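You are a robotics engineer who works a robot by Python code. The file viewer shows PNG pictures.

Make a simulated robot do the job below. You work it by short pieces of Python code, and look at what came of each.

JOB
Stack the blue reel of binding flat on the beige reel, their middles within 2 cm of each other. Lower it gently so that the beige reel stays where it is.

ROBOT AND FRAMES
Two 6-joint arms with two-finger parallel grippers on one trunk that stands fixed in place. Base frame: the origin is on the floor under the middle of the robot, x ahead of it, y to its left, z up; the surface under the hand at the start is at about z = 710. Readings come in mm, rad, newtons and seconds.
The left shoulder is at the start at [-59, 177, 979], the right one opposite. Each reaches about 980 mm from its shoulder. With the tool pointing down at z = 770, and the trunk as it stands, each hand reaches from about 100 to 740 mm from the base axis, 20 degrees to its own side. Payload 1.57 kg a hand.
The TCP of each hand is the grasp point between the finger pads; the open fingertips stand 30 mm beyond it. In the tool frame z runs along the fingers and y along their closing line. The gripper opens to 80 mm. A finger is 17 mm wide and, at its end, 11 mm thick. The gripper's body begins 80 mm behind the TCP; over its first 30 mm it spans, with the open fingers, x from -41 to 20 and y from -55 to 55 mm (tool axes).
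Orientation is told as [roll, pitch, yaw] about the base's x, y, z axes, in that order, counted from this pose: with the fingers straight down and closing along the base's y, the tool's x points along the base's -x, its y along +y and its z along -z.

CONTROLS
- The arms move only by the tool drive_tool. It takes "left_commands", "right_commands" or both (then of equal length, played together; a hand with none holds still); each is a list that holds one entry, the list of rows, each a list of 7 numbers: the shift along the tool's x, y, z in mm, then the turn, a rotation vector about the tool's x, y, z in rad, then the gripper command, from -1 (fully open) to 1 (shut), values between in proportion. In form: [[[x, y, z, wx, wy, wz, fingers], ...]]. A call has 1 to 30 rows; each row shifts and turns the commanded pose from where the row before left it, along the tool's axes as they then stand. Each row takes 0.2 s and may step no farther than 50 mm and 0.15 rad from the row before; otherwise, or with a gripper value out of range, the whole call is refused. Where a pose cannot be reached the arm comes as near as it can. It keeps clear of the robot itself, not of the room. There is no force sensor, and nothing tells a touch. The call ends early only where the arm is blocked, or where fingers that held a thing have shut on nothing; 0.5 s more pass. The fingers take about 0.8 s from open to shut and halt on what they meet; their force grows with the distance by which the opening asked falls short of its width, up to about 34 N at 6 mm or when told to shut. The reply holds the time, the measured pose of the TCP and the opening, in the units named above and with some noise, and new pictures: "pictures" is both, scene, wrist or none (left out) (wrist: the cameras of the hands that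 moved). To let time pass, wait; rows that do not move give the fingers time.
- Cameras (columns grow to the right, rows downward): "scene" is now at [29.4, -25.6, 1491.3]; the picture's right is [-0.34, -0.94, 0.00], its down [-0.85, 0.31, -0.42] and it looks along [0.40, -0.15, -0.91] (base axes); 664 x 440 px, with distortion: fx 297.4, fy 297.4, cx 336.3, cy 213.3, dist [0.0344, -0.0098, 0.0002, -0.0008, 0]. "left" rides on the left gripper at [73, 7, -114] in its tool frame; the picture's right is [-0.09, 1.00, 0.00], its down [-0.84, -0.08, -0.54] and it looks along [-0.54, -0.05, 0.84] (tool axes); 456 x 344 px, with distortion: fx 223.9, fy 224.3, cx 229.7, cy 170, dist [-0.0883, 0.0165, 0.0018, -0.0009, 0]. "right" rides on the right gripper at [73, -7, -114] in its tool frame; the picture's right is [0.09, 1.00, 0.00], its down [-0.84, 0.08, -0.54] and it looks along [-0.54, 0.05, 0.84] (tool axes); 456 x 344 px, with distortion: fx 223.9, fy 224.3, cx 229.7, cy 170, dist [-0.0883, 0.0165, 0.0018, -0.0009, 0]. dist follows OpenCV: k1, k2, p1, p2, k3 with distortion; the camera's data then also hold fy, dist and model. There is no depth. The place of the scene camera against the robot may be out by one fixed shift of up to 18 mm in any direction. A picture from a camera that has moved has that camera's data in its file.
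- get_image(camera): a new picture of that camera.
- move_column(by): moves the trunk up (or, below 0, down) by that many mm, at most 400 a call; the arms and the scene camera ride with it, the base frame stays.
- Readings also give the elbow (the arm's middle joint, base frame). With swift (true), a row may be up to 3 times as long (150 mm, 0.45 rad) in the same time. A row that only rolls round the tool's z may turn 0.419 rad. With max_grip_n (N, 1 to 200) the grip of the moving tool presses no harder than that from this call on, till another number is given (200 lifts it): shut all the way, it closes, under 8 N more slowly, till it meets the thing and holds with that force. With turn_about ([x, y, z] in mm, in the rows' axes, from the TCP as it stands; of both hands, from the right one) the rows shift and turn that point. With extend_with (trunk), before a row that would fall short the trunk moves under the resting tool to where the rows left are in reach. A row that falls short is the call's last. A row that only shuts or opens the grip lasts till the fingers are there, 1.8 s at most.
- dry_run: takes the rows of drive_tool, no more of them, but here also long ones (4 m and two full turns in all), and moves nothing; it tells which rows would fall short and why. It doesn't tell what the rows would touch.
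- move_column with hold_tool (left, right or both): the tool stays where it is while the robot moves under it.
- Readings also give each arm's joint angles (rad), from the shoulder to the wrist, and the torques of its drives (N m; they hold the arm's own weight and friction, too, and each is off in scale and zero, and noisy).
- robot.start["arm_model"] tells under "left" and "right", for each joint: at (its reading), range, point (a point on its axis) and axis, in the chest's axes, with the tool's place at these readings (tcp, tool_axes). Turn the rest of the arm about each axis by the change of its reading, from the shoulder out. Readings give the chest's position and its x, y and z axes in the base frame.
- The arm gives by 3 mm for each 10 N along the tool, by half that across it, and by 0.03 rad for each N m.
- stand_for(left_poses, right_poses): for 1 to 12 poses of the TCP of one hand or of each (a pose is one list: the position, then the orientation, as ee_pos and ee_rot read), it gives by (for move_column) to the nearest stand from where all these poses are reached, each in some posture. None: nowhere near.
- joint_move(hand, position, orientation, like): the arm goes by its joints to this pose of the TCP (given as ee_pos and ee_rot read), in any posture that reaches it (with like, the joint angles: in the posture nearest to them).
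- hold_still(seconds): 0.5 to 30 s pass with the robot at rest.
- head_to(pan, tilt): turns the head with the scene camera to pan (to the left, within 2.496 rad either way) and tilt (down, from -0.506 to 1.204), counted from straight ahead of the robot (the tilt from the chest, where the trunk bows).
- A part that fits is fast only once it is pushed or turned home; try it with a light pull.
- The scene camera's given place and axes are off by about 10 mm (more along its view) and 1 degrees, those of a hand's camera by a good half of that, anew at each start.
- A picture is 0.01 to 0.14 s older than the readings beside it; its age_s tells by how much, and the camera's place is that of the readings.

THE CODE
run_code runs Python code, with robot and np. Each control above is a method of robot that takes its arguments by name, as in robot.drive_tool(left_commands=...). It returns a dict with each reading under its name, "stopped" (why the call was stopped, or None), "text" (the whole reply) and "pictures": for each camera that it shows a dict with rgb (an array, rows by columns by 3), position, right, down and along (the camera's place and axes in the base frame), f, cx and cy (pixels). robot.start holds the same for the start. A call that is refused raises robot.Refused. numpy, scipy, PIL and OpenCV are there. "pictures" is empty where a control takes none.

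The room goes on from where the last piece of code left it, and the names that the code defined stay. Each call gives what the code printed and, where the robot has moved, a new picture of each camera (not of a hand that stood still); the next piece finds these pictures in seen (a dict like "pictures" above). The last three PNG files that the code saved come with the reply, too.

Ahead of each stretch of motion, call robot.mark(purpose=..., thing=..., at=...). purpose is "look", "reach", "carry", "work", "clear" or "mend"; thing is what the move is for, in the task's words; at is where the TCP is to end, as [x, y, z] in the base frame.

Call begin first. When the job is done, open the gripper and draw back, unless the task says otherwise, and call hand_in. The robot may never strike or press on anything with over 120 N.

Request:
begin()

```text
The code runs in /workdir/runs/start0.
t: 0.0
left_ee_pos: [485.0, 154.3, 1002.0]
left_ee_rot: [0.001, 0.001, -0.001]
left_opening: 79.9
left_joint angles: [-0.044, 0.246, 0.0, 1.604, -0.007, 1.419, 0.044]
left_joint torques: [-0.35, -18.1, -0.39, -12.42, -0.24, -0.13, -0.03]
left_elbow: [72.9, 170.3, 1295.9]
right_ee_pos: [475.2, -227.4, 950.0]
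right_ee_rot: [0.0, 0.0, -0.001]
right_opening: 80.0
right_joint angles: [0.101, 0.265, 0.0, 1.763, 0.016, 1.419, -0.103]
right_joint torques: [0.72, -19.49, 3.18, -8.72, -0.03, -0.19, 0.38]
right_elbow: [80.6, -184.5, 1292.7]
trunk travel left (down, up): [-263.0, 65.0]
chest position: [-88.6, -0.6, 983.5]
chest axes: [[0.9884, -0.0002, -0.1518], [0.0002, 1.0, 0.0], [0.1518, 0.0, 0.9884]]
head pan, tilt: [-0.351, 1.134]
at 0 s; pictures: scene, right, left
```

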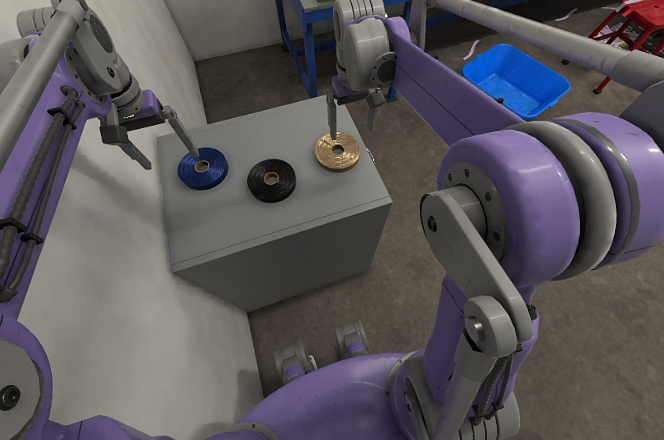

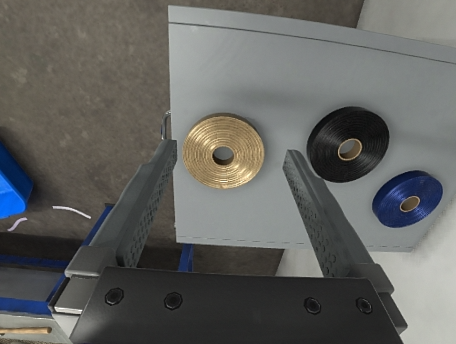

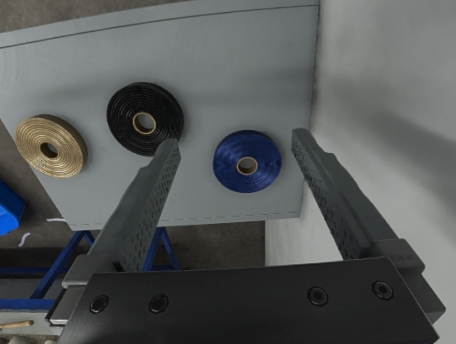

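```python
import cv2
from PIL import Image
S=robot.start
print(S.keys())
for k,p in S['pictures'].items():
    print(k,{a:b for a,b in p.items() if a!='rgb'})
print(S['arm_model'])
def crop(p,box,s,name):
    im=Image.fromarray(p['rgb']).crop(box)
    im=im.resize((im.width*s,im.height*s),Image.BICUBIC); im.save(name)
crop(S['pictures']['scene'],(160,110,390,230),5,'a.png')
crop(S['pictures']['left'],(190,110,310,210),8,'b.png')
crop(S['pictures']['right'],(170,90,456,240),4,'c.png')
```

```text
dict_keys(['stopped', 'text', 't', 'left_ee_pos', 'left_ee_rot', 'left_opening', 'left_joint angles', 'left_joint torques', 'left_elbow', 'right_ee_pos', 'right_ee_rot', 'right_opening', 'right_joint angles', 'right_joint torques', 'right_elbow', 'trunk travel left (down, up)', 'chest position', 'chest axes', 'head pan, tilt', 'pictures', 'arm_model'])
scene {'position': array([  29.4,  -25.6, 1491.3]), 'right': array([-0.3439, -0.939 ,  0.    ]), 'down': array([-0.8508,  0.3116, -0.4232]), 'along': array([ 0.3974, -0.1455, -0.906 ]), 'f': 297.4, 'cx': 336.3, 'cy': 213.3, 'fy': 297.4, 'dist': array([ 0.0344, -0.0098,  0.0002, -0.0008,  0.    ]), 'model': 'radial', 'age_s': 0.107}
right {'position': array([ 402. , -233.4, 1065.7]), 'right': array([-9.200e-02,  9.958e-01, -2.000e-04]), 'down': array([0.8367, 0.0774, 0.5421]), 'along': array([ 0.5399,  0.0497, -0.8402]), 'f': 223.9, 'cx': 229.7, 'cy': 170.0, 'fy': 224.3, 'dist': array([-0.0883,  0.0165,  0.0018, -0.0009,  0.    ]), 'model': 'radial', 'age_s': 0.093}
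left {'position': array([ 411.3,  161.5, 1117.4]), 'right': array([9.160e-02, 9.958e-01, 3.000e-04]), 'down': array([ 0.8368, -0.0771,  0.5419]), 'along': array([ 0.5397, -0.0495, -0.8404]), 'f': 223.9, 'cx': 229.7, 'cy': 170.0, 'fy': 224.3, 'dist': array([-0.0883,  0.0165,  0.0018, -0.0009,  0.    ]), 'model': 'radial', 'age_s': 0.097}
{'left': {'at': [-0.04276, 0.24592, 0.0, 1.60396, -0.00646, 1.41843, 0.04311], 'range': [[-2.25147, 2.25147], [-0.90757, 1.46608], [0.0, 0.0], [0.48869, 2.9147], [-2.86234, 2.86234], [-2.00713, 2.00713], [-3.00197, 3.00197]], 'point': [[30.0, 176.6, -161.9], [30.0, 176.6, 0.0], [55.0, 175.5, 99.9], [113.5, 173.0, 332.9], [429.8, 159.4, 322.4], [529.7, 155.2, 322.4], [539.6, 155.2, 258.1]], 'axis': [[0.0, 0.0, 1.0], [0.0, 0.0, 0.0], [0.0, 0.0, 0.0], [0.0, 0.0, 0.0], [-0.9991, 0.0428, 0.0], [0.0428, 0.9991, 0.0065], [-0.1518, 0.0, 0.9884]], 'slides': [False, False, False, False, False, False, False], 'tcp': [563.1, 155.2, 104.9], 'tool_axes': [[-0.9884, 0.0002, -0.1518], [0.0002, 1.0, 0.0], [0.1518, 0.0, -0.9884]]}, 'right': {'at': [0.10193, 0.26546, 0.0, 1.76261, 0.01571, 1.4193, -0.10297], 'range': [[-2.25147, 2.25147], [-0.90757, 1.46608], [0.0, 0.0], [0.48869, 2.9147], [-2.86234, 2.86234], [-2.00713, 2.00713], [-3.00197, 3.00197]], 'point': [[30.0, -176.6, -161.9], [30.0, -176.6, 0.0], [56.9, -179.3, 99.4], [119.6, -185.7, 331.2], [428.9, -217.4, 270.8], [528.4, -227.5, 270.8], [538.3, -227.5, 206.5]], 'axis': [[0.0, 0.0, -1.0], [0.0, 0.0, 0.0], [0.0, 0.0, 0.0], [0.0, 0.0, 0.0], [0.9948, -0.1017, 0.0], [0.1017, 0.9947, 0.0157], [0.1517, 0.0001, -0.9884]], 'slides': [False, False, False, False, False, False, False], 'tcp': [561.8, -227.5, 53.3], 'tool_axes': [[-0.9884, 0.0002, -0.1517], [0.0002, 1.0, 0.0001], [0.1517, 0.0001, -0.9884]]}}
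at 0 s; pictures: a.png, b.png, c.png
```

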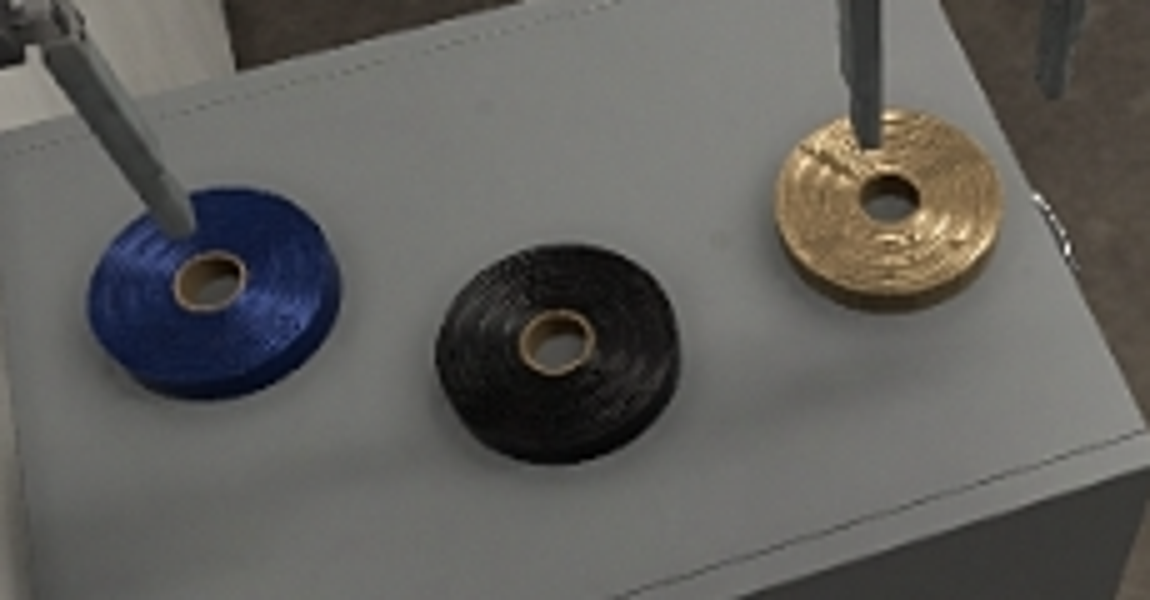

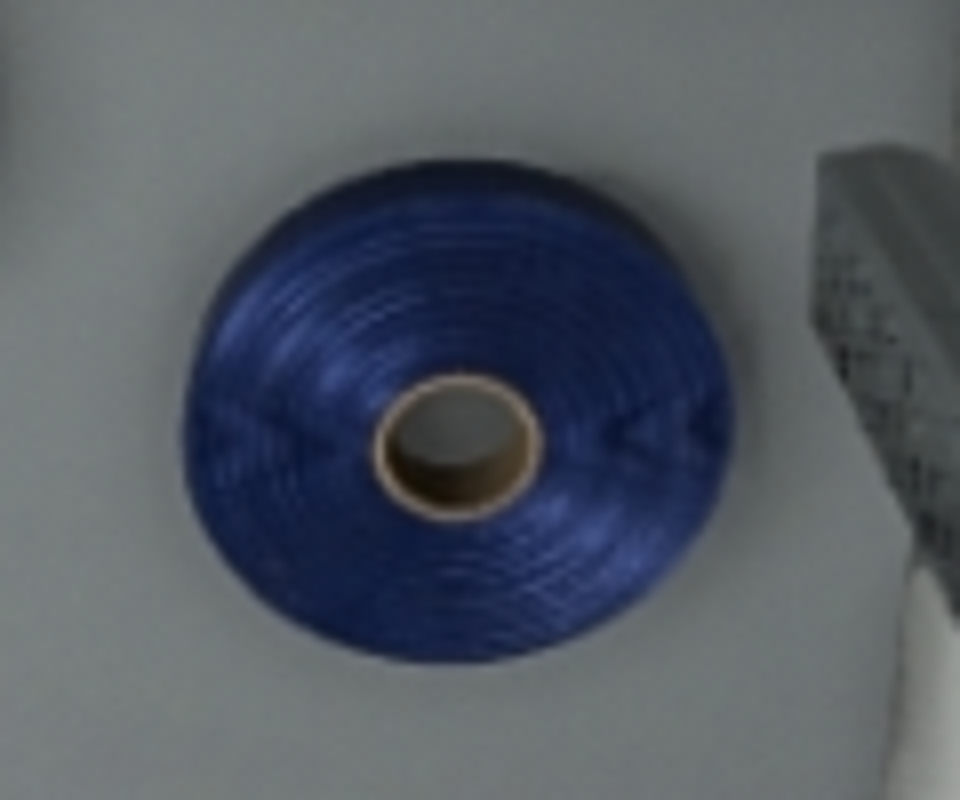

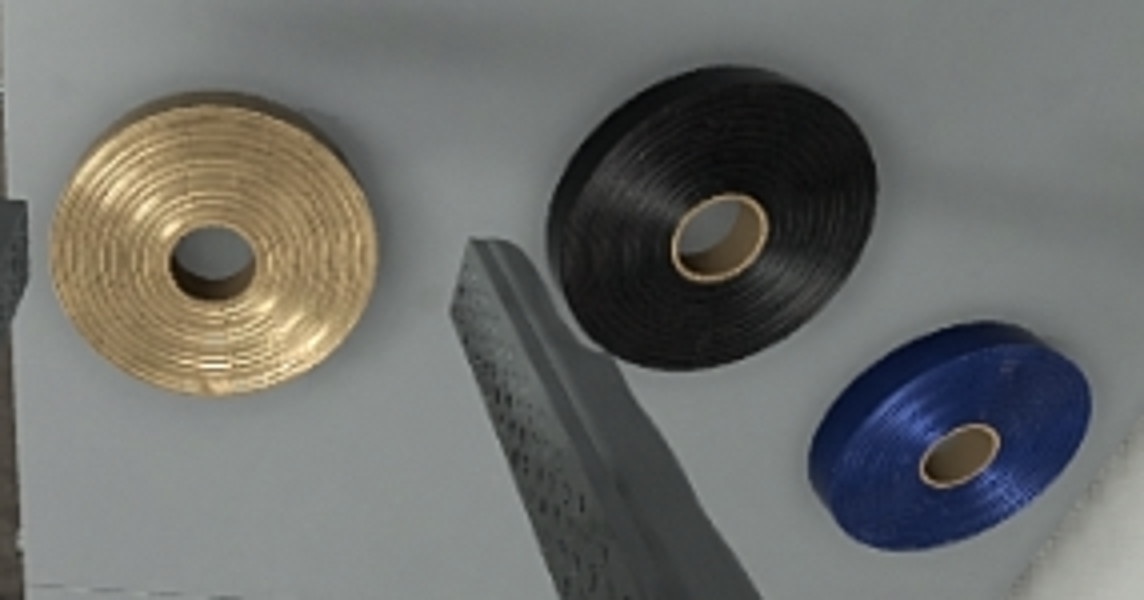

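```python
from scipy.optimize import least_squares
from scipy.spatial.transform import Rotation as Rot
def K(p): return np.array([[p['f'],0,p['cx']],[0,p['fy'],p['cy']],[0,0,1]])
def Rc(p): return np.stack([p['right'],p['down'],p['along']],1)
def ray(p,uv):
    n=cv2.undistortPoints(np.array(uv,float).reshape(1,1,2),K(p),np.array(p['dist'])).ravel()
    d=Rc(p)@np.array([n[0],n[1],1]); return np.array(p['position']),d/np.linalg.norm(d)
def onz(p,uv,z):
    o,d=ray(p,uv); return o+d*(z-o[2])/d[2]
def proj(p,X):
    X=np.atleast_2d(X).astype(float); c=(X-p['position'])@Rc(p)
    return cv2.projectPoints(c,np.zeros(3),np.zeros(3),K(p),np.array(p['dist']))[0].reshape(-1,2)
def tri(obs):
    A=np.zeros((3,3));b=np.zeros(3)
    for p,uv in obs:
        o,d=ray(p,uv);M=np.eye(3)-np.outer(d,d);A+=M;b+=M@o
    X=np.linalg.solve(A,b)
    return X.round(1),[(proj(p,X)[0]-uv).round(1) for p,uv in obs]
P=S['pictures'];sc,L,R=P['scene'],P['left'],P['right']
def uc(box,s,uv): return np.array([box[0]+(uv[0]+.5)/s-.5,box[1]+(uv[1]+.5)/s-.5])
bl=[(sc,uc((160,110),5,(210,282))),(L,uc((190,110),8,(458,446))),(R,uc((170,90),4,(959,455)))]
bk=[(sc,uc((160,110),5,(557,342))),(L,(144,122.5)),(R,uc((170,90),4,(720,237)))]
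be=[(sc,uc((160,110),5,(890,197))),(L,(48.5,150)),(R,uc((170,90),4,(213,262)))]
for o in (bl,bk,be):
    print(tri(o), tri(o[1:]))
    print([onz(p,uv,735).round(1) for p,uv in o])
crop(L,(0,70,200,190),5,'a.png')
for uv in [(183,446),(735,440),(458,664),(458,198),(458,158),(384,446),(533,446),(373,446),(544,446)]:
    print(uv,onz(L,uc((190,110),8,uv),735).round(1))
for uv in [(50,255),(377,255),(213,396),(213,103),(170,262),(257,262)]:
    print(uv,onz(R,uc((170,90),4,uv),735).round(1))
print('wall',[onz(L,uv,710).round() for uv in [(319,5),(312,110),(300,217)]])
print('edge',[onz(R,uv,710).round() for uv in [(168,6),(176,241)]])
```

```text
(array([662.1, 178.1, 722.1]), [array([ 1.3, -1.4]), array([1.8, 2. ]), array([ 1.1, -3.4])]) (array([661.6, 173.9, 725.4]), [array([-0.1,  2.8]), array([ 0.6, -2.7])])
[array([647.8, 179.1, 735. ]), array([648.9, 174.2, 735. ]), array([661.3, 165.3, 735. ])]
(array([548.3,  -8.5, 725. ]), [array([ 0.7, -1.8]), array([1.8, 2.1]), array([ 1.7, -4.8])]) (array([549.3, -11. , 728.2]), [array([0.1, 3.4]), array([ 1. , -3.5])])
[array([536.1,  -5.1, 735. ]), array([540.5,  -6.4, 735. ]), array([553. , -14.6, 735. ])]
(array([ 580.1, -229. ,  728. ]), [array([-0.8, -1.9]), array([0.4, 1.1]), array([-0.2, -5. ])]) (array([ 581.4, -227.5,  732.3]), [array([0. , 2.6]), array([ 0.6, -3. ])])
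[array([ 567.5, -227. ,  735. ]), array([ 574.6, -221.7,  735. ]), array([ 585.9, -228. ,  735. ])]
(183, 446) [642.6 105.5 735. ]
(735, 440) [653.4 243.8 735. ]
(458, 664) [718.3 170.7 735. ]
(458, 198) [581.7 177.7 735. ]
(458, 158) [571.8 178.2 735. ]
(384, 446) [647.2 155.7 735. ]
(533, 446) [650.6 193.  735. ]
(373, 446) [646.9 153.  735. ]
(544, 446) [650.9 195.7 735. ]
(50, 255) [ 588.7 -296.7  735. ]
(377, 255) [ 576.1 -159.6  735. ]
(213, 396) [ 656.6 -222.7  735. ]
(213, 103) [ 516.7 -233.3  735. ]
(170, 262) [ 587.5 -246.1  735. ]
(257, 262) [ 584.2 -209.6  735. ]
wall [array([386., 302., 710.]), array([554., 304., 710.]), array([830., 302., 710.])]
edge [array([ 379., -318.,  710.]), array([ 845., -323.,  710.])]
at 0 s; pictures: a.png
```

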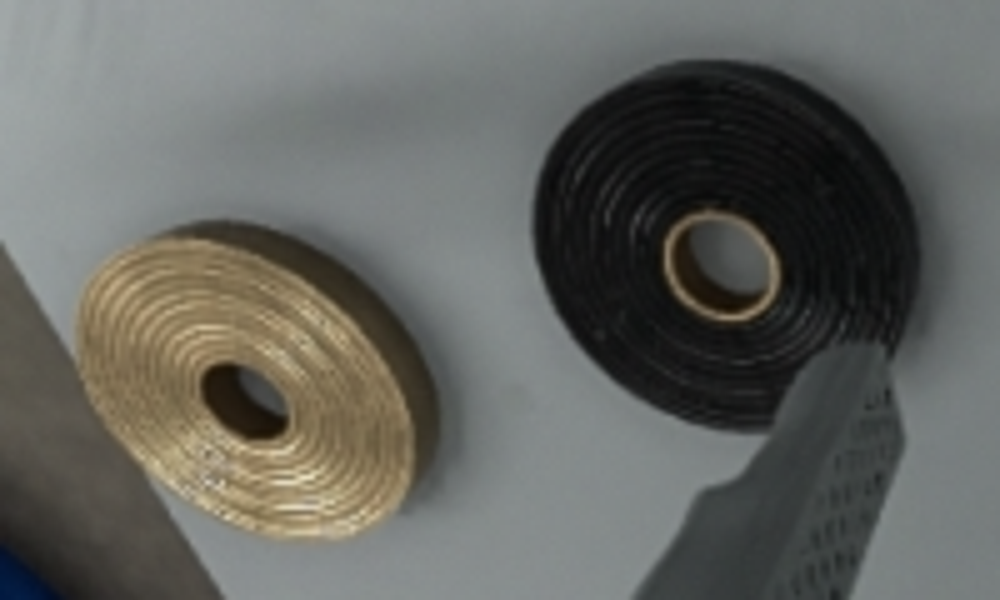

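```python
R0=np.diag([-1.,1,-1])
def Rt(rpy): return Rot.from_euler('xyz',rpy).as_matrix()@R0
def rows_from(p0,r0,poses,grips):
    rows=[];p=np.array(p0,float);Rm=Rt(r0)
    for (q,r),g in zip(poses,grips):
        Rn=Rt(r);d=Rm.T@(np.array(q)-p);w=Rot.from_matrix(Rm.T@Rn).as_rotvec()
        rows.append([*map(float,d),*map(float,w),float(g)]);p=np.array(q,float);Rm=Rn
    return rows
def ease(n):
    t=np.arange(1,n+1)/n; return t*t*(3-2*t)
def line(p0,r0,p1,r1,n):
    p0,r0,p1,r1=[np.array(a,float) for a in (p0,r0,p1,r1)]
    return [(p0+(p1-p0)*s,r0+(r1-r0)*s) for s in ease(n)]
for yaw in (1.05,1.3,1.57):
    u=Rt([0,0,yaw])[:,1]
    g=np.array([653,175,745])+43*u; h=np.array([580,-226,770])+43*u
    print(yaw,g,h)
    print(robot.stand_for(left_poses=[[*g,0,0,yaw],[*h,0,0,yaw],[*(h+[0,0,80]),0,0,yaw]])['text'])
yaw=1.3;u=Rt([0,0,yaw])[:,1]
g=np.array([653,175,745])+43*u; h=np.array([580,-226,770])+43*u
rr=[0,0,yaw]
ps=[(g+[0,0,90],rr),(g,rr),(g+[0,0,80],rr),(h+[0,0,50],rr),(h,rr),(h+[0,0,110],rr)]
lr=rows_from(S['left_ee_pos'],S['left_ee_rot'],ps,[-.8]*6)
print(robot.dry_run(left_commands=[lr])['text'])
for tgt in ([400,-400,950],[420,-360,950]):
    rrr=rows_from(S['right_ee_pos'],S['right_ee_rot'],[(tgt,[0,0,0])]*6,[-1]*6)
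    print(robot.dry_run(left_commands=[lr],right_commands=[rrr])['text'])
```

```text
1.05 [615.7008013  196.39555506 745.        ] [ 542.7008013  -204.60444494  770.        ]
by: None
1.3 [611.56699803 186.50244963 745.        ] [ 538.56699803 -214.49755037  770.        ]
by: None
1.57 [610.00001363 175.03424205 745.        ] [ 537.00001363 -225.96575795  770.        ]
by: None
left hand would fall short: row 4, 5, 6 (row 4: the arm would meet the other arm; short by 51.0 mm and 0.0 rad; no clear posture reaches the last pose from here; it does with the tool turned by [-0.506, 0.14, 0.0] rad about the base axes; with extend_with the robot looks for a place from which the rows are in reach)
every row is in reach
every row is in reach
at 0 s; pictures: scene
```

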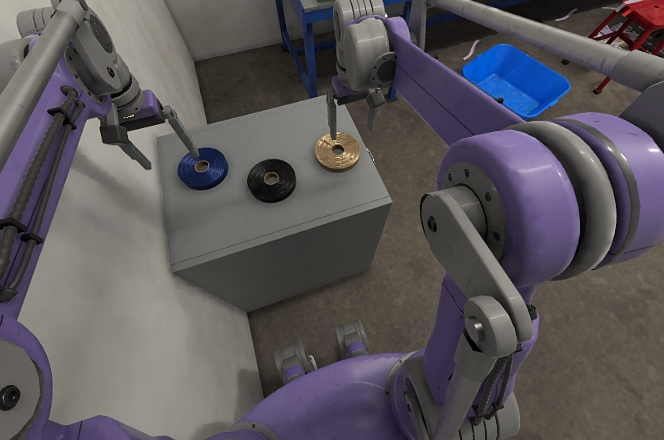

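```python
n=14
hov=g+[0,0,75]
lr=rows_from(S['left_ee_pos'],S['left_ee_rot'],line(S['left_ee_pos'],S['left_ee_rot'],hov,rr,n),[-.8]*n)
rr_=rows_from(S['right_ee_pos'],S['right_ee_rot'],line(S['right_ee_pos'],S['right_ee_rot'],[490,-440,950],S['right_ee_rot'],n),[-1]*n)
print(robot.dry_run(left_commands=[lr+rows_from(hov,rr,ps[1:],[-.8]*5)],right_commands=[rr_+[[0,0,0,0,0,0,-1]]*5])['text'])
robot.mark(purpose="reach",thing="blue reel of binding",at=[float(v) for v in g])
r1=robot.drive_tool(left_commands=[lr],right_commands=[rr_])
print(r1['text'])
```

```text
every row is in reach
t: 3.2
left_ee_pos: [608.3, 188.5, 819.0]
left_ee_rot: [0.003, -0.003, 1.298]
left_opening: 72.1
left_joint angles: [0.016, 0.792, 0.0, 1.826, -0.002, 1.421, 1.285]
left_joint torques: [-0.05, -25.66, -0.45, -11.7, -0.29, -0.23, -0.1]
left_elbow: [218.9, 181.0, 1180.2]
right_ee_pos: [489.7, -440.6, 951.0]
right_ee_rot: [0.002, 0.0, -0.001]
right_opening: 80.0
right_joint angles: [0.475, 0.49, 0.0, 1.663, 0.072, 1.436, -0.48]
right_joint torques: [1.54, -23.11, 3.36, -9.0, -0.06, -0.22, 0.37]
right_elbow: [130.3, -251.2, 1256.6]
left joints allow a turn about the tool's z of: [4.189, -1.571]
right joints allow a turn about the tool's z of: [3.491, -2.443]
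trunk travel left (down, up): [-263.0, 65.0]
chest position: [-88.5, -0.7, 983.5]
chest axes: [[0.9884, 0.0, -0.1519], [0.0, 1.0, 0.0001], [0.1519, -0.0001, 0.9884]]
head pan, tilt: [-0.351, 1.134]
at 3 s; pictures: scene, right, left
```

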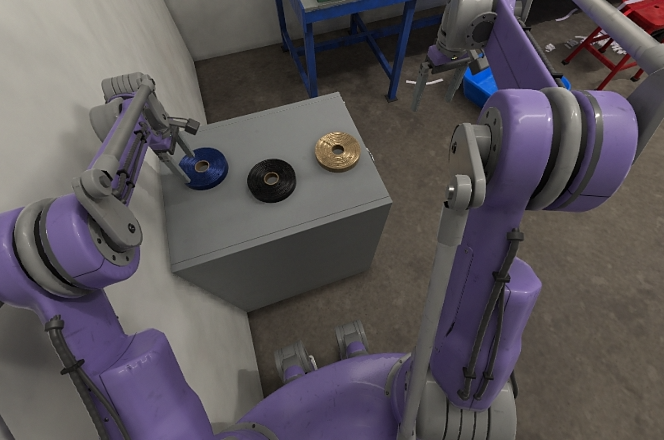

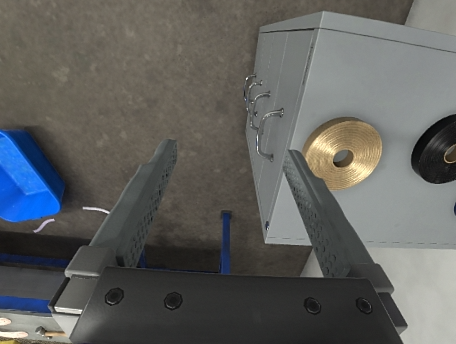

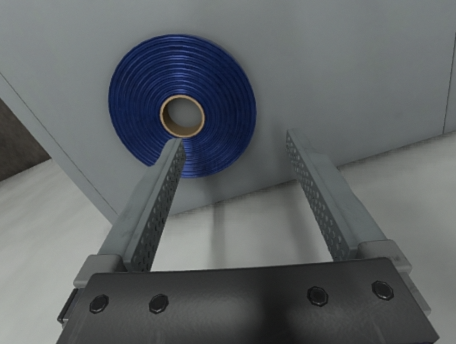

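```python
P1=dict(seen);L1,R1,sc1=P1['left'],P1['right'],P1['scene']
crop(L1,(100,25,320,185),5,'a.png')
crop(R1,(290,100,456,200),6,'b.png')
crop(sc1,(150,100,390,220),5,'c.png')
print(L1['position'])
for z in (725,730,735,740): print(z,onz(L1,(182,116),z).round(1),onz(L,bl[1][1],z).round(1))
def toolpts(r,h,pts): return np.array(r[h+'_ee_pos'])+np.array(pts)@Rt(r[h+'_ee_rot']).T
print(proj(L1,toolpts(r1,'left',[[8.5,-36,30],[-8.5,-36,30],[8.5,36,30],[-8.5,36,30]])))
print(proj(L,toolpts(S,'left',[[8.5,-40,30],[-8.5,-40,30],[8.5,40,30],[-8.5,40,30]])))
print(proj(R,toolpts(S,'right',[[8.5,-40,30],[-8.5,-40,30],[8.5,40,30],[-8.5,40,30]])))
```

```text
[582.2 118.4 934.6]
725 [651.1 171.  725. ] [655.1 174.5 725. ]
730 [649.4 169.8 730. ] [652.  174.4 730. ]
735 [647.8 168.5 735. ] [648.9 174.2 735. ]
740 [646.1 167.2 740. ] [645.8 174.  740. ]
[[178.92559652 140.77935115]
 [183.58920096 161.06381091]
 [279.63378935 132.43736422]
 [279.04359627 153.56286231]]
[[172.55997804 141.20900395]
 [177.5657658  161.49021882]
 [284.72711988 131.88021345]
 [283.87769218 153.11672712]]
[[172.95897197 130.72577845]
 [173.84435485 152.04621205]
 [285.1806128  140.40742296]
 [280.22597684 160.72750642]]
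at 3 s; pictures: a.png, b.png, c.png
```

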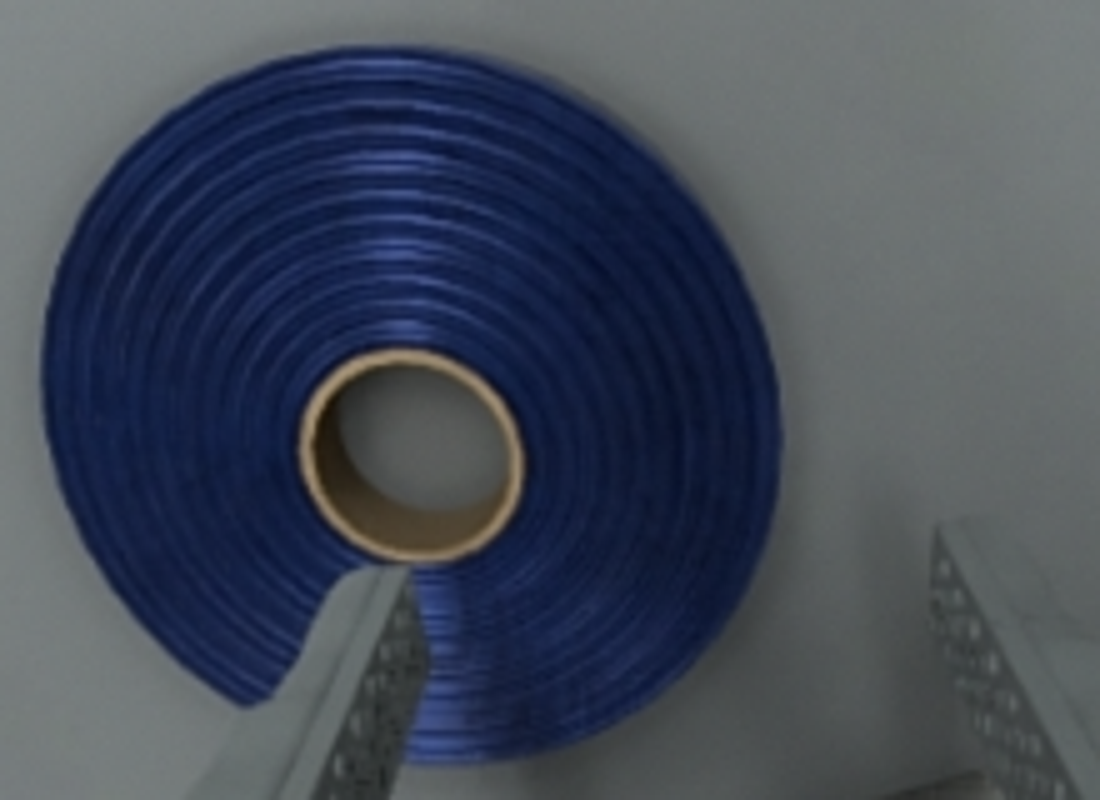

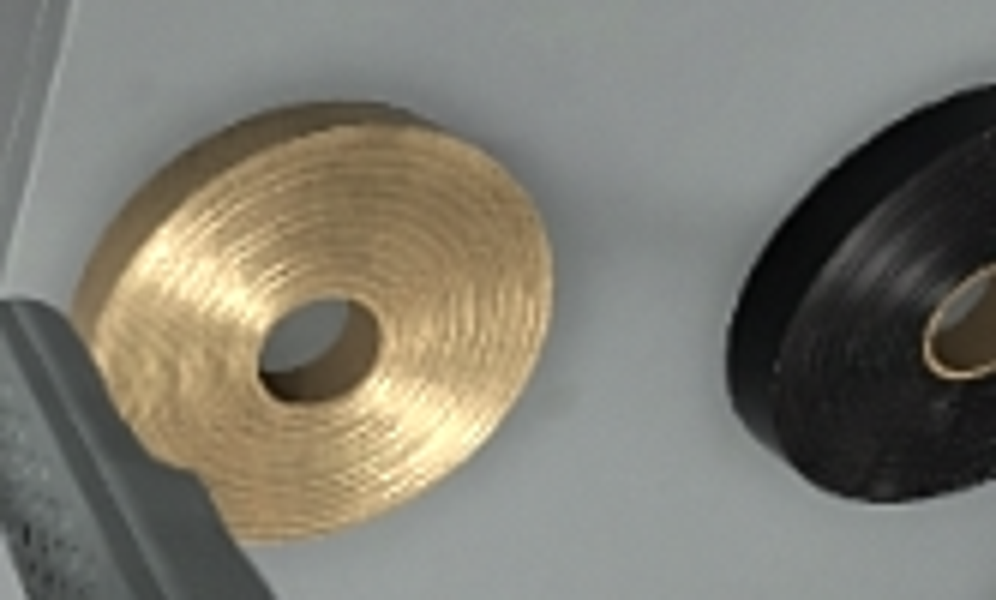

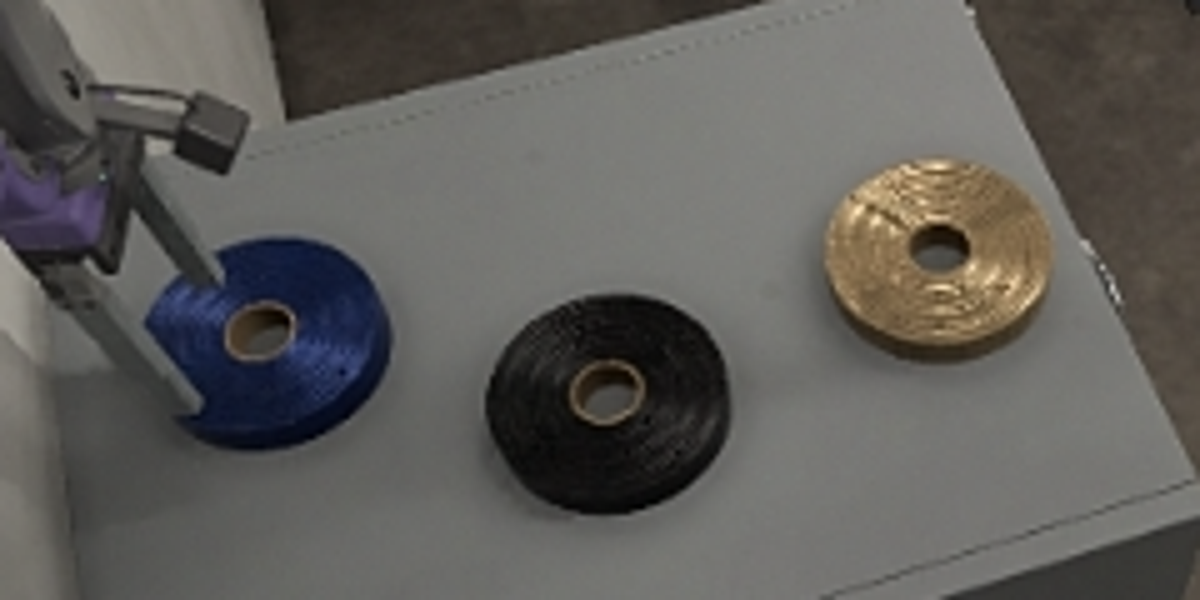

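```python
from scipy.ndimage import map_coordinates
def corr(p,c):
    q=dict(p);M=Rc(p);q['position']=np.array(p['position'])+M@c[:3];M2=M@Rot.from_rotvec(c[3:6]).as_matrix()
    q['right'],q['down'],q['along']=M2.T;return q
U=lambda box,s,l:[uc(box,s,a) for a in l]
# point observations: (cam id, picture, world point or reel id, uv)
tips=[]
def tipobs(cid,p,r,h,uvs):
    o=r[h+'_opening']/2
    W=toolpts(r,h,[[8,-o,30],[-8,-o,30],[8,o,30],[-8,o,30]])
    for w,uv in zip(W,uvs):
        if uv is not None: tips.append((cid,p,w,np.array(uv)))
tipobs(0,L1,r1,'left',U((100,25),5,[(412,566),(430,665),(937,523),(930,620)]))
tipobs(0,L,S,'left',U((0,70),5,[(884,343),(905,440)])+U((190,110),8,[(818,157),(812,322)]))
tipobs(1,R,S,'right',U((170,90),4,[(26,201),(28,283),(471,238),(449,313)]))
cen=[(2,sc,0,bl[0][1]),(0,L,0,bl[1][1]),(1,R,0,bl[2][1]),(0,L1,0,uc((100,25),5,(412,459))),
     (2,sc,1,be[0][1]),(0,L,1,uc((0,70),5,(245,402))),(1,R,1,be[2][1]),(1,R1,1,uc((290,100),6,(320,350))),
     (2,sc,2,bk[0][1]),(0,L,2,uc((0,70),5,(722,266))),(1,R,2,bk[2][1])]
def res(x):
    C=x[:18].reshape(3,6);X=x[18:27].reshape(3,3);o=[]
    for cid,p,w,uv in tips:o+=list((proj(corr(p,C[cid]),w)[0]-uv)/1.0)
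    for cid,p,i,uv in cen:o+=list((proj(corr(p,C[cid]),X[i])[0]-uv)/.6)
    for i in range(3):
        s=1.8 if i==2 else 1
        o+=list(C[i,:3]/(3.5*s*s))+list(C[i,3:]/(.007*s))
    o+=[(X[0,2]-X[1,2])/3,(X[0,2]-X[2,2])/3]
    return np.array(o)
f=least_squares(res,np.r_[np.zeros(18),650,172,735,580,-225,735,545,-10,735],x_scale='jac')
C=f.x[:18].reshape(3,6);X=f.x[18:].reshape(3,3)
np.set_printoptions(suppress=True,precision=3)
print(C,X,f.cost,np.sqrt(np.diag(np.linalg.inv(f.jac.T@f.jac)))[18:]);print(f.fun.round(1))
def circ(p,uvs,z):
    Q=np.array([onz(p,u,z)[:2] for u in uvs])
    g_=least_squares(lambda a:np.linalg.norm(Q-a[:2],axis=1)-a[2],[*Q.mean(0),30]);return g_.x,np.abs(g_.fun).max().round(2)
L1c=corr(L1,C[0]);zt=X[0,2]
print('outer',circ(L1c,U((100,25),5,[(42,370),(130,148),(380,46),(620,125),(782,430),(700,645),(460,765),(235,703),(90,545)]),zt))
print('inner',circ(L1c,U((100,25),5,[(314,445),(405,363),(511,465),(420,552),(340,515),(482,397)]),zt))
for zb in (705,708,710,712,715): print('bottom',zb,[np.linalg.norm(onz(L1c,u,zb)[:2]-X[0,:2]).round(1) for u in U((100,25),5,[(339,410),(350,455),(385,494),(440,511),(485,500)])])
R1c=corr(R1,C[1]);Rc_=corr(R,C[1]);Lc=corr(L,C[0])
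def overlay(p,box,s,cs,name):
    im=np.array(Image.fromarray(p['rgb']).crop(box).resize(((box[2]-box[0])*s,(box[3]-box[1])*s),Image.BICUBIC))
    a=np.linspace(0,2*np.pi,60,endpoint=False)
    for c,rad,col in cs:
        for u in proj(p,np.array(c)+rad*np.c_[np.cos(a),np.sin(a),0*a]):
            cv2.circle(im,(int(round((u[0]-box[0]+.5)*s-.5)),int(round((u[1]-box[1]+.5)*s-.5))),2,col,-1)
    Image.fromarray(im).save(name)
def reel(c,h=25,ro=69,ri=18.5): 
    c=np.array(c,float);return [(c,ro,(255,0,0)),(c,ri,(255,0,0)),(c-[0,0,h],ro,(0,255,0)),(c-[0,0,h],ri,(0,255,0))]
overlay(L1c,(100,25,320,185),5,reel(X[0]),'a.png')
overlay(R1c,(290,100,456,200),6,reel(X[1]),'b.png')
overlay(Rc_,(170,90,456,240),4,reel(X[1])+reel(X[0]),'c.png')
```

```text
[[-4.196  2.308  5.186  0.003  0.004 -0.002]
 [-3.04  -4.345 -2.095  0.01   0.008 -0.003]
 [-1.399 -6.135 18.11   0.004  0.003 -0.008]] [[ 654.503  172.61   727.045]
 [ 581.537 -229.538  725.585]
 [ 546.478  -11.222  726.997]] 12.3292657977588 [1.13  0.93  3.    1.352 1.129 2.292 1.22  1.076 2.542]
[ 0.5 -0.2  1.1 -0.  -0.5  0.1 -0.   1.4 -0.4 -0.2  0.   0.4 -0.2 -0.5
 -0.6 -0.3  0.2  0.   0.2 -0.9 -0.7  0.7  0.   0.4  0.3  0.2  0.8 -0.4
  0.5 -0.5 -0.6 -0.2 -0.9 -0.  -0.1  0.1 -0.7 -0.3  0.3  0.1  0.5 -0.2
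  0.2 -0.   0.2 -0.  -1.2  0.7  1.5  0.4  0.6 -0.2 -0.9 -1.2 -0.6  1.4
  1.1 -0.5 -0.1 -0.5  1.6  0.3  0.2 -0.7  0.5  0. ]
outer (array([654.245, 172.911,  69.754]), np.float64(1.11))
inner (array([654.357, 173.341,  18.716]), np.float64(0.03))
bottom 705 [np.float64(18.6), np.float64(18.7), np.float64(19.1), np.float64(19.6), np.float64(20.0)]
bottom 708 [np.float64(18.0), np.float64(17.6), np.float64(17.7), np.float64(18.4), np.float64(19.2)]
bottom 710 [np.float64(17.6), np.float64(16.8), np.float64(16.8), np.float64(17.6), np.float64(18.8)]
bottom 712 [np.float64(17.2), np.float64(16.1), np.float64(15.9), np.float64(16.8), np.float64(18.3)]
bottom 715 [np.float64(16.7), np.float64(15.1), np.float64(14.5), np.float64(15.7), np.float64(17.7)]
at 3 s; pictures: a.png, b.png, c.png
```

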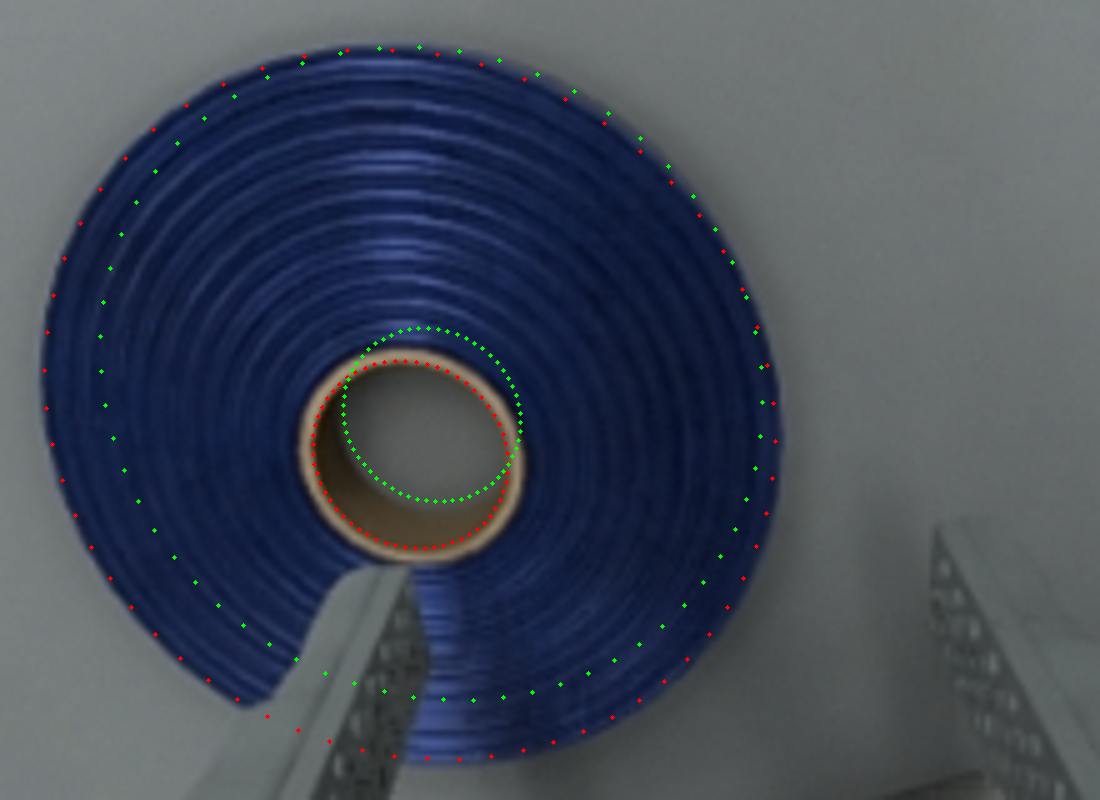

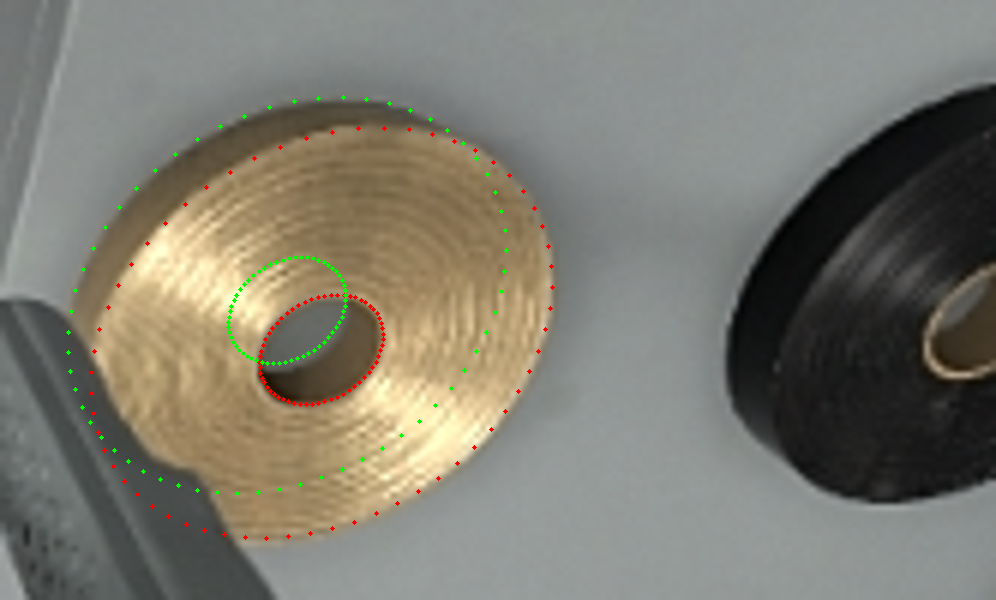

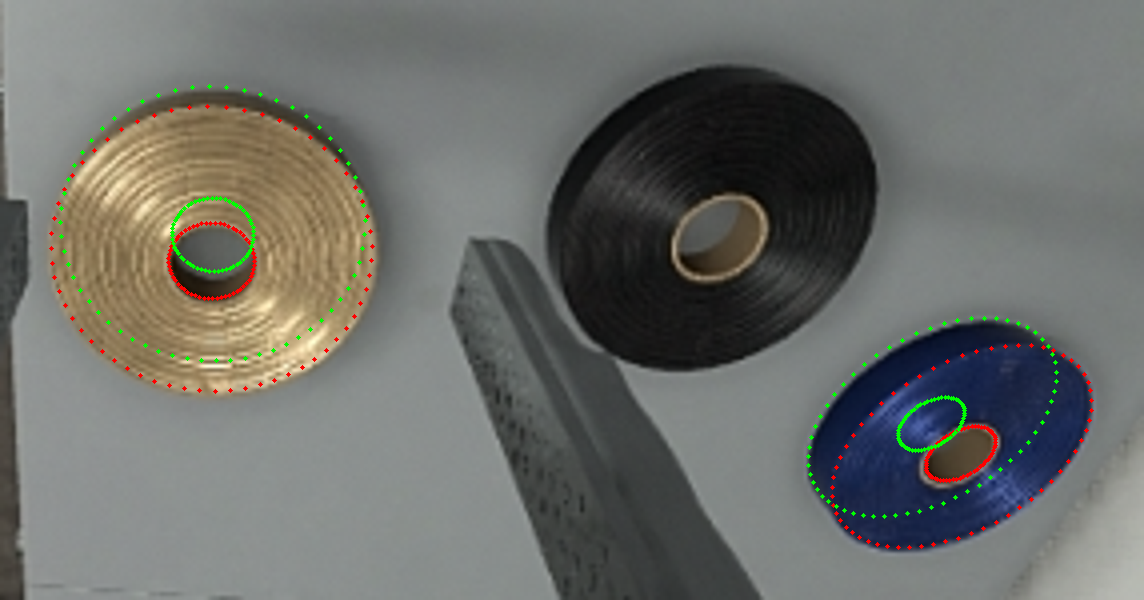

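```python
now=robot.get_image(camera='left');print(now['text'])
cur=now if 'left_ee_pos' in now else r1
cb=np.array([654.0,172.8,0]);g=cb+43*u+[0,0,742]
pre=g+[0,0,28]
n=5
lr=rows_from(cur['left_ee_pos'],cur['left_ee_rot'],line(cur['left_ee_pos'],cur['left_ee_rot'],pre,rr,n),[-.8]*n)
robot.mark(purpose="reach",thing="blue reel of binding",at=[float(v) for v in g])
r2=robot.drive_tool(left_commands=[lr]);print(pre);print(r2['text'])
```

```text
taken
[612.567 184.302 770.   ]
t: 4.7
left_ee_pos: [616.0, 183.9, 769.0]
left_ee_rot: [-0.005, 0.005, 1.298]
left_opening: 72.1
left_joint angles: [0.012, 0.885, 0.0, 1.908, 0.009, 1.414, 1.285]
left_joint torques: [-0.63, -26.31, -0.45, -11.87, -0.2, -0.15, -0.02]
left_elbow: [237.6, 183.0, 1152.5]
right_ee_pos: [489.7, -440.2, 951.1]
right_ee_rot: [0.0, 0.0, -0.001]
right_opening: 80.0
right_joint angles: [0.475, 0.49, 0.0, 1.665, 0.07, 1.435, -0.478]
right_joint torques: [1.93, -22.77, 3.18, -8.82, -0.06, -0.19, 0.43]
right_elbow: [128.8, -251.7, 1258.7]
left joints allow a turn about the tool's z of: [4.189, -1.571]
trunk travel left (down, up): [-263.0, 65.0]
chest position: [-88.5, -0.6, 983.5]
chest axes: [[0.9884, 0.0, -0.1518], [0.0, 1.0, 0.0], [0.1518, 0.0, 0.9884]]
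head pan, tilt: [-0.351, 1.134]
at 5 s; pictures: scene, left
```

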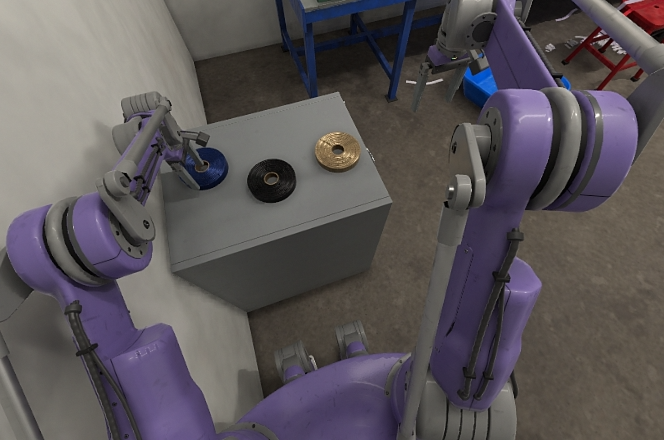

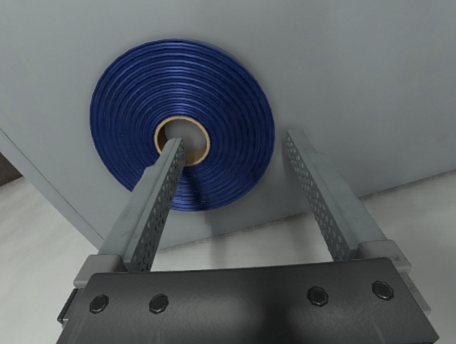

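```python
L2=seen['left'];sc2=seen['scene']
def edge_fit(p,c,rad,w,angs,sign,chan):
    pts=[]
    im=cv2.GaussianBlur(chan(p['rgb'].astype(np.float32)),(0,0),.7)
    for a in angs:
        rs=np.linspace(rad-w,rad+w,61);W=np.array(c)+rs[:,None]*np.array([np.cos(a),np.sin(a),0])
        uv=proj(p,W);v=map_coordinates(im,[uv[:,1],uv[:,0]],order=3)
        gd=v if sign==0 else sign*np.gradient(v)
        pts.append(uv[np.argmax(gd)])
    return pts
def rcirc(p,uvs,z):
    Q=np.array([onz(p,u,z)[:2] for u in uvs])
    g_=least_squares(lambda a:np.linalg.norm(Q-a[:2],axis=1)-a[2],[*Q.mean(0),np.linalg.norm(Q-Q.mean(0),axis=1).mean()],loss='cauchy',f_scale=.3);return g_.x.round(2)
A=np.linspace(0,2*np.pi,72,endpoint=False)
L2c=corr(L2,C[0])
ed={}
for nm,p in (('L',Lc),('L1',L1c),('L2',L2c)):
    ed[nm]=(p,edge_fit(p,X[0],69.5,6,A,1,lambda a:a[...,0]+a[...,1]),edge_fit(p,X[0],20,4,A,0,lambda a:2*a[...,0]-a[...,2]))
for z in (723,727,731,735):
    print(z,[(nm,rcirc(p,e,z),rcirc(p,c,z)) for nm,(p,e,c) in ed.items()])
overlay(L2c,(80,30,320,220),5,reel(X[0],21),'a.png')
print(toolpts(r2,'left',[[0,-41.5,30],[0,36,30]]))
```

```text
723 [('L', array([657.55, 171.63,  70.65]), array([658.05, 171.06,  19.23])), ('L1', array([655.73, 174.3 ,  71.44]), array([655.8 , 174.05,  20.12])), ('L2', array([658.1 , 173.94,  72.49]), array([658.21, 173.79,  20.5 ]))]
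727 [('L', array([655.08, 171.48,  69.93]), array([655.57, 170.92,  19.03])), ('L1', array([654.43, 173.29,  70.07]), array([654.5 , 173.04,  19.73])), ('L2', array([656.53, 172.51,  70.68]), array([656.64, 172.36,  19.99]))]
731 [('L', array([652.6 , 171.33,  69.21]), array([653.1 , 170.78,  18.84])), ('L1', array([653.13, 172.27,  68.7 ]), array([653.19, 172.03,  19.35])), ('L2', array([654.97, 171.08,  68.86]), array([655.08, 170.93,  19.47]))]
735 [('L', array([650.13, 171.18,  68.49]), array([650.62, 170.63,  18.64])), ('L1', array([651.83, 171.26,  67.33]), array([651.89, 171.02,  18.96])), ('L2', array([653.41, 169.65,  67.04]), array([653.51, 169.5 ,  18.96]))]
[[656.069 172.535 739.208]
 [581.435 193.413 738.821]]
at 5 s; pictures: a.png
```

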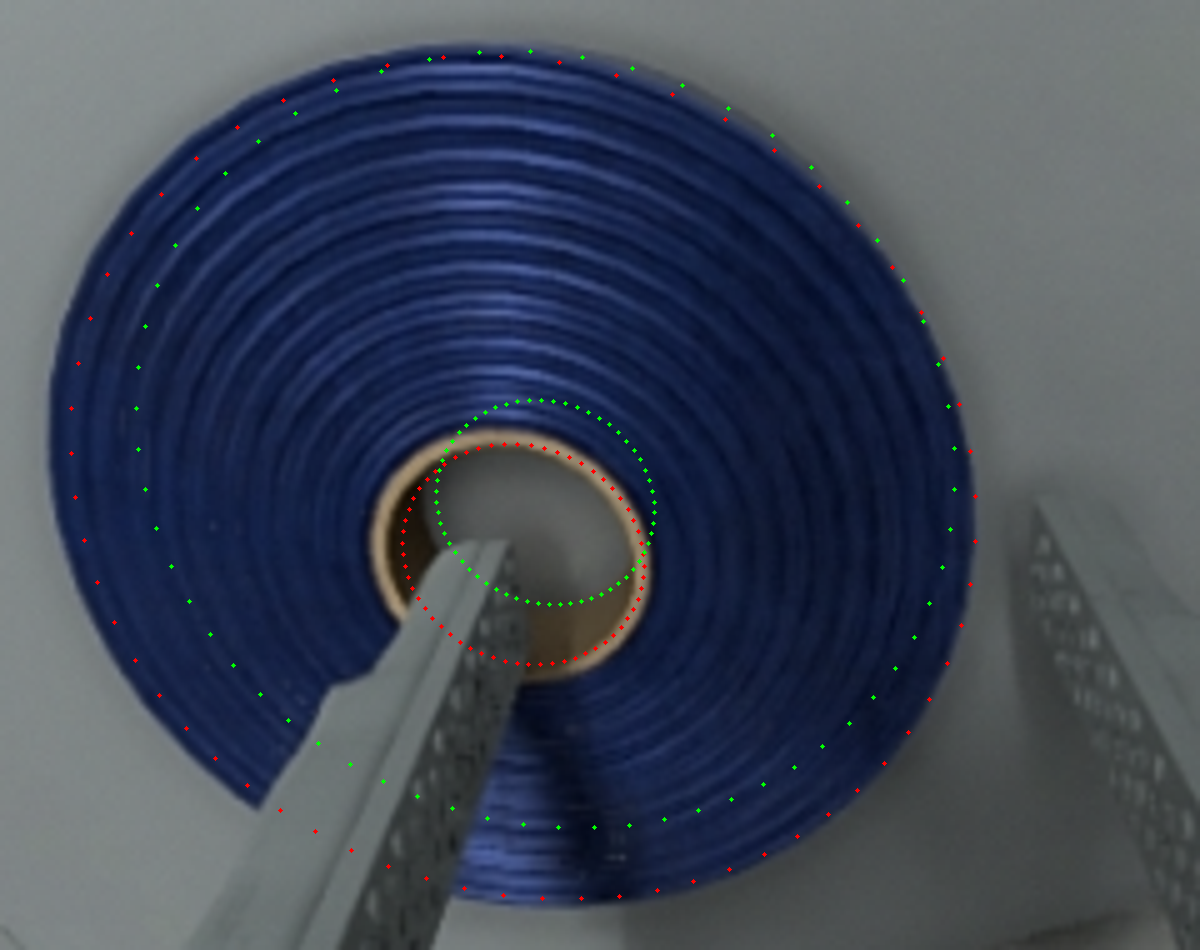

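```python
def rel(pts,grips):
    return rows_from([0,0,0],rr,[(np.array(p,float),rr) for p in pts],grips)
d=np.array([-1.5,-0.8,-25.5])
lr=rel([d*s for s in ease(4)],[-.8]*4)
robot.mark(purpose="reach",thing="blue reel of binding",at=[614.5,183.1,743.5])
r3=robot.drive_tool(left_commands=[lr]);print(r3['text'])
if r3['stopped'] is None and r3['left_ee_pos'][2]<747:
    r4=robot.drive_tool(left_commands=[[[0,0,0,0,0,0,1]]],max_grip_n=28);print(r4['text'])
```

```text
t: 5.9
left_ee_pos: [613.7, 182.8, 744.2]
left_ee_rot: [-0.005, 0.005, 1.298]
left_opening: 72.1
left_joint angles: [0.01, 0.92, 0.0, 1.96, 0.009, 1.414, 1.286]
left_joint torques: [-0.45, -26.07, -0.45, -11.83, -0.18, -0.14, -0.01]
left_elbow: [240.1, 177.5, 1144.7]
right_ee_pos: [489.6, -440.2, 951.1]
right_ee_rot: [0.0, 0.0, -0.001]
right_opening: 80.0
right_joint angles: [0.475, 0.49, 0.0, 1.665, 0.07, 1.435, -0.478]
right_joint torques: [1.66, -23.27, 3.13, -8.86, 0.0, -0.21, 0.42]
right_elbow: [128.8, -251.7, 1258.7]
left joints allow a turn about the tool's z of: [4.189, -1.571]
trunk travel left (down, up): [-263.0, 65.0]
chest position: [-88.6, -0.6, 983.5]
chest axes: [[0.9884, 0.0, -0.1518], [0.0, 1.0, 0.0], [0.1518, 0.0, 0.9884]]
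head pan, tilt: [-0.351, 1.134]
t: 7.0
left_ee_pos: [613.9, 182.4, 744.4]
left_ee_rot: [-0.005, 0.005, 1.298]
left_opening: 50.0
left_joint angles: [0.01, 0.92, 0.0, 1.958, 0.009, 1.414, 1.288]
left_joint torques: [-0.08, -26.39, -0.55, -11.06, -0.39, -0.29, -0.02]
left_elbow: [240.1, 177.5, 1144.7]
right_ee_pos: [489.7, -440.3, 951.1]
right_ee_rot: [0.0, 0.0, -0.001]
right_opening: 80.0
right_joint angles: [0.475, 0.49, 0.0, 1.665, 0.07, 1.435, -0.478]
right_joint torques: [1.58, -23.03, 2.92, -9.0, 0.01, -0.2, 0.41]
right_elbow: [128.8, -251.7, 1258.7]
left joints allow a turn about the tool's z of: [4.189, -1.571]
trunk travel left (down, up): [-263.0, 65.0]
chest position: [-88.6, -0.6, 983.5]
chest axes: [[0.9884, 0.0, -0.1518], [0.0, 1.0, 0.0], [0.1518, 0.0, 0.9884]]
head pan, tilt: [-0.351, 1.134]
at 7 s; pictures: scene, left
```

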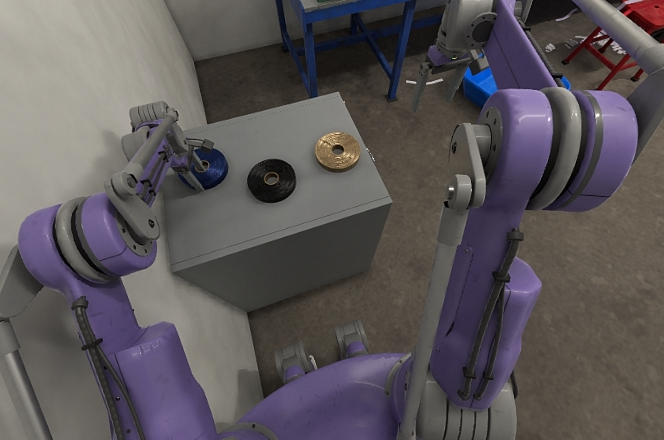

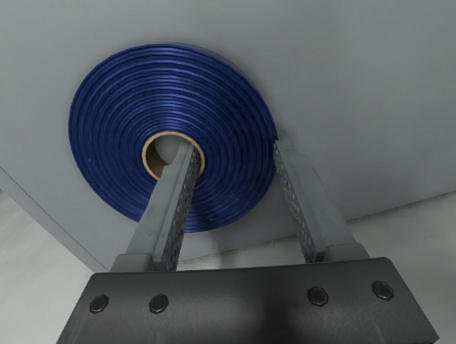

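```python
L4=seen['left'];L4c=corr(L4,C[0])
def fitblue(p,c):
    e=edge_fit(p,c,69.3,6,A,1,lambda a:a[...,0]+a[...,1]);k=edge_fit(p,c,19.7,4,A,0,lambda a:2*a[...,0]-a[...,2])
    return rcirc(p,e,c[2]),rcirc(p,k,c[2])
fb=fitblue(L4c,[655,171.4,730]);print(fb)
off=np.r_[fb[0][:2],730]-np.array(r4['left_ee_pos']);print(off)
goal=np.array([580,-228,751.5])-off
robot.mark(purpose="carry",thing="blue reel of binding",at=[float(v) for v in goal])
pts=[np.array([-3*s**3,-15*s**3,55*s]) for s in ease(6)]
r5=robot.drive_tool(left_commands=[rel(pts,[1]*6)],pictures='wrist');print(r5['text'])
print(fitblue(corr(r5['pictures']['left'],C[0]),np.array(r5['left_ee_pos'])+off),np.array(r5['left_ee_pos'])+off)
```

```text
(array([654.77, 171.18,  68.67]), array([654.92, 171.21,  19.5 ]))
[ 40.87 -11.22 -14.4 ]
t: 8.7
left_ee_pos: [610.6, 165.6, 799.5]
left_ee_rot: [-0.003, 0.005, 1.3]
left_opening: 50.0
left_joint angles: [-0.014, 0.822, 0.0, 1.862, 0.003, 1.415, 1.314]
left_joint torques: [-0.34, -25.94, -0.5, -12.75, -0.14, -0.18, -0.04]
left_elbow: [227.0, 170.4, 1172.4]
right_ee_pos: [489.8, -440.3, 951.0]
right_ee_rot: [0.0, 0.0, -0.001]
right_opening: 80.0
right_joint angles: [0.475, 0.49, 0.0, 1.665, 0.07, 1.435, -0.478]
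right_joint torques: [1.78, -23.42, 3.12, -8.65, 0.03, -0.22, 0.37]
right_elbow: [128.8, -251.7, 1258.7]
left joints allow a turn about the tool's z of: [4.189, -1.571]
trunk travel left (down, up): [-263.0, 65.0]
chest position: [-88.4, -0.6, 983.5]
chest axes: [[0.9884, 0.0, -0.1519], [0.0, 1.0, 0.0], [0.1519, 0.0, 0.9884]]
head pan, tilt: [-0.351, 1.134]
(array([652.44, 156.17,  69.33]), array([652.75, 156.24,  19.65])) [651.47 154.38 785.1 ]
at 9 s; pictures: scene, left
```

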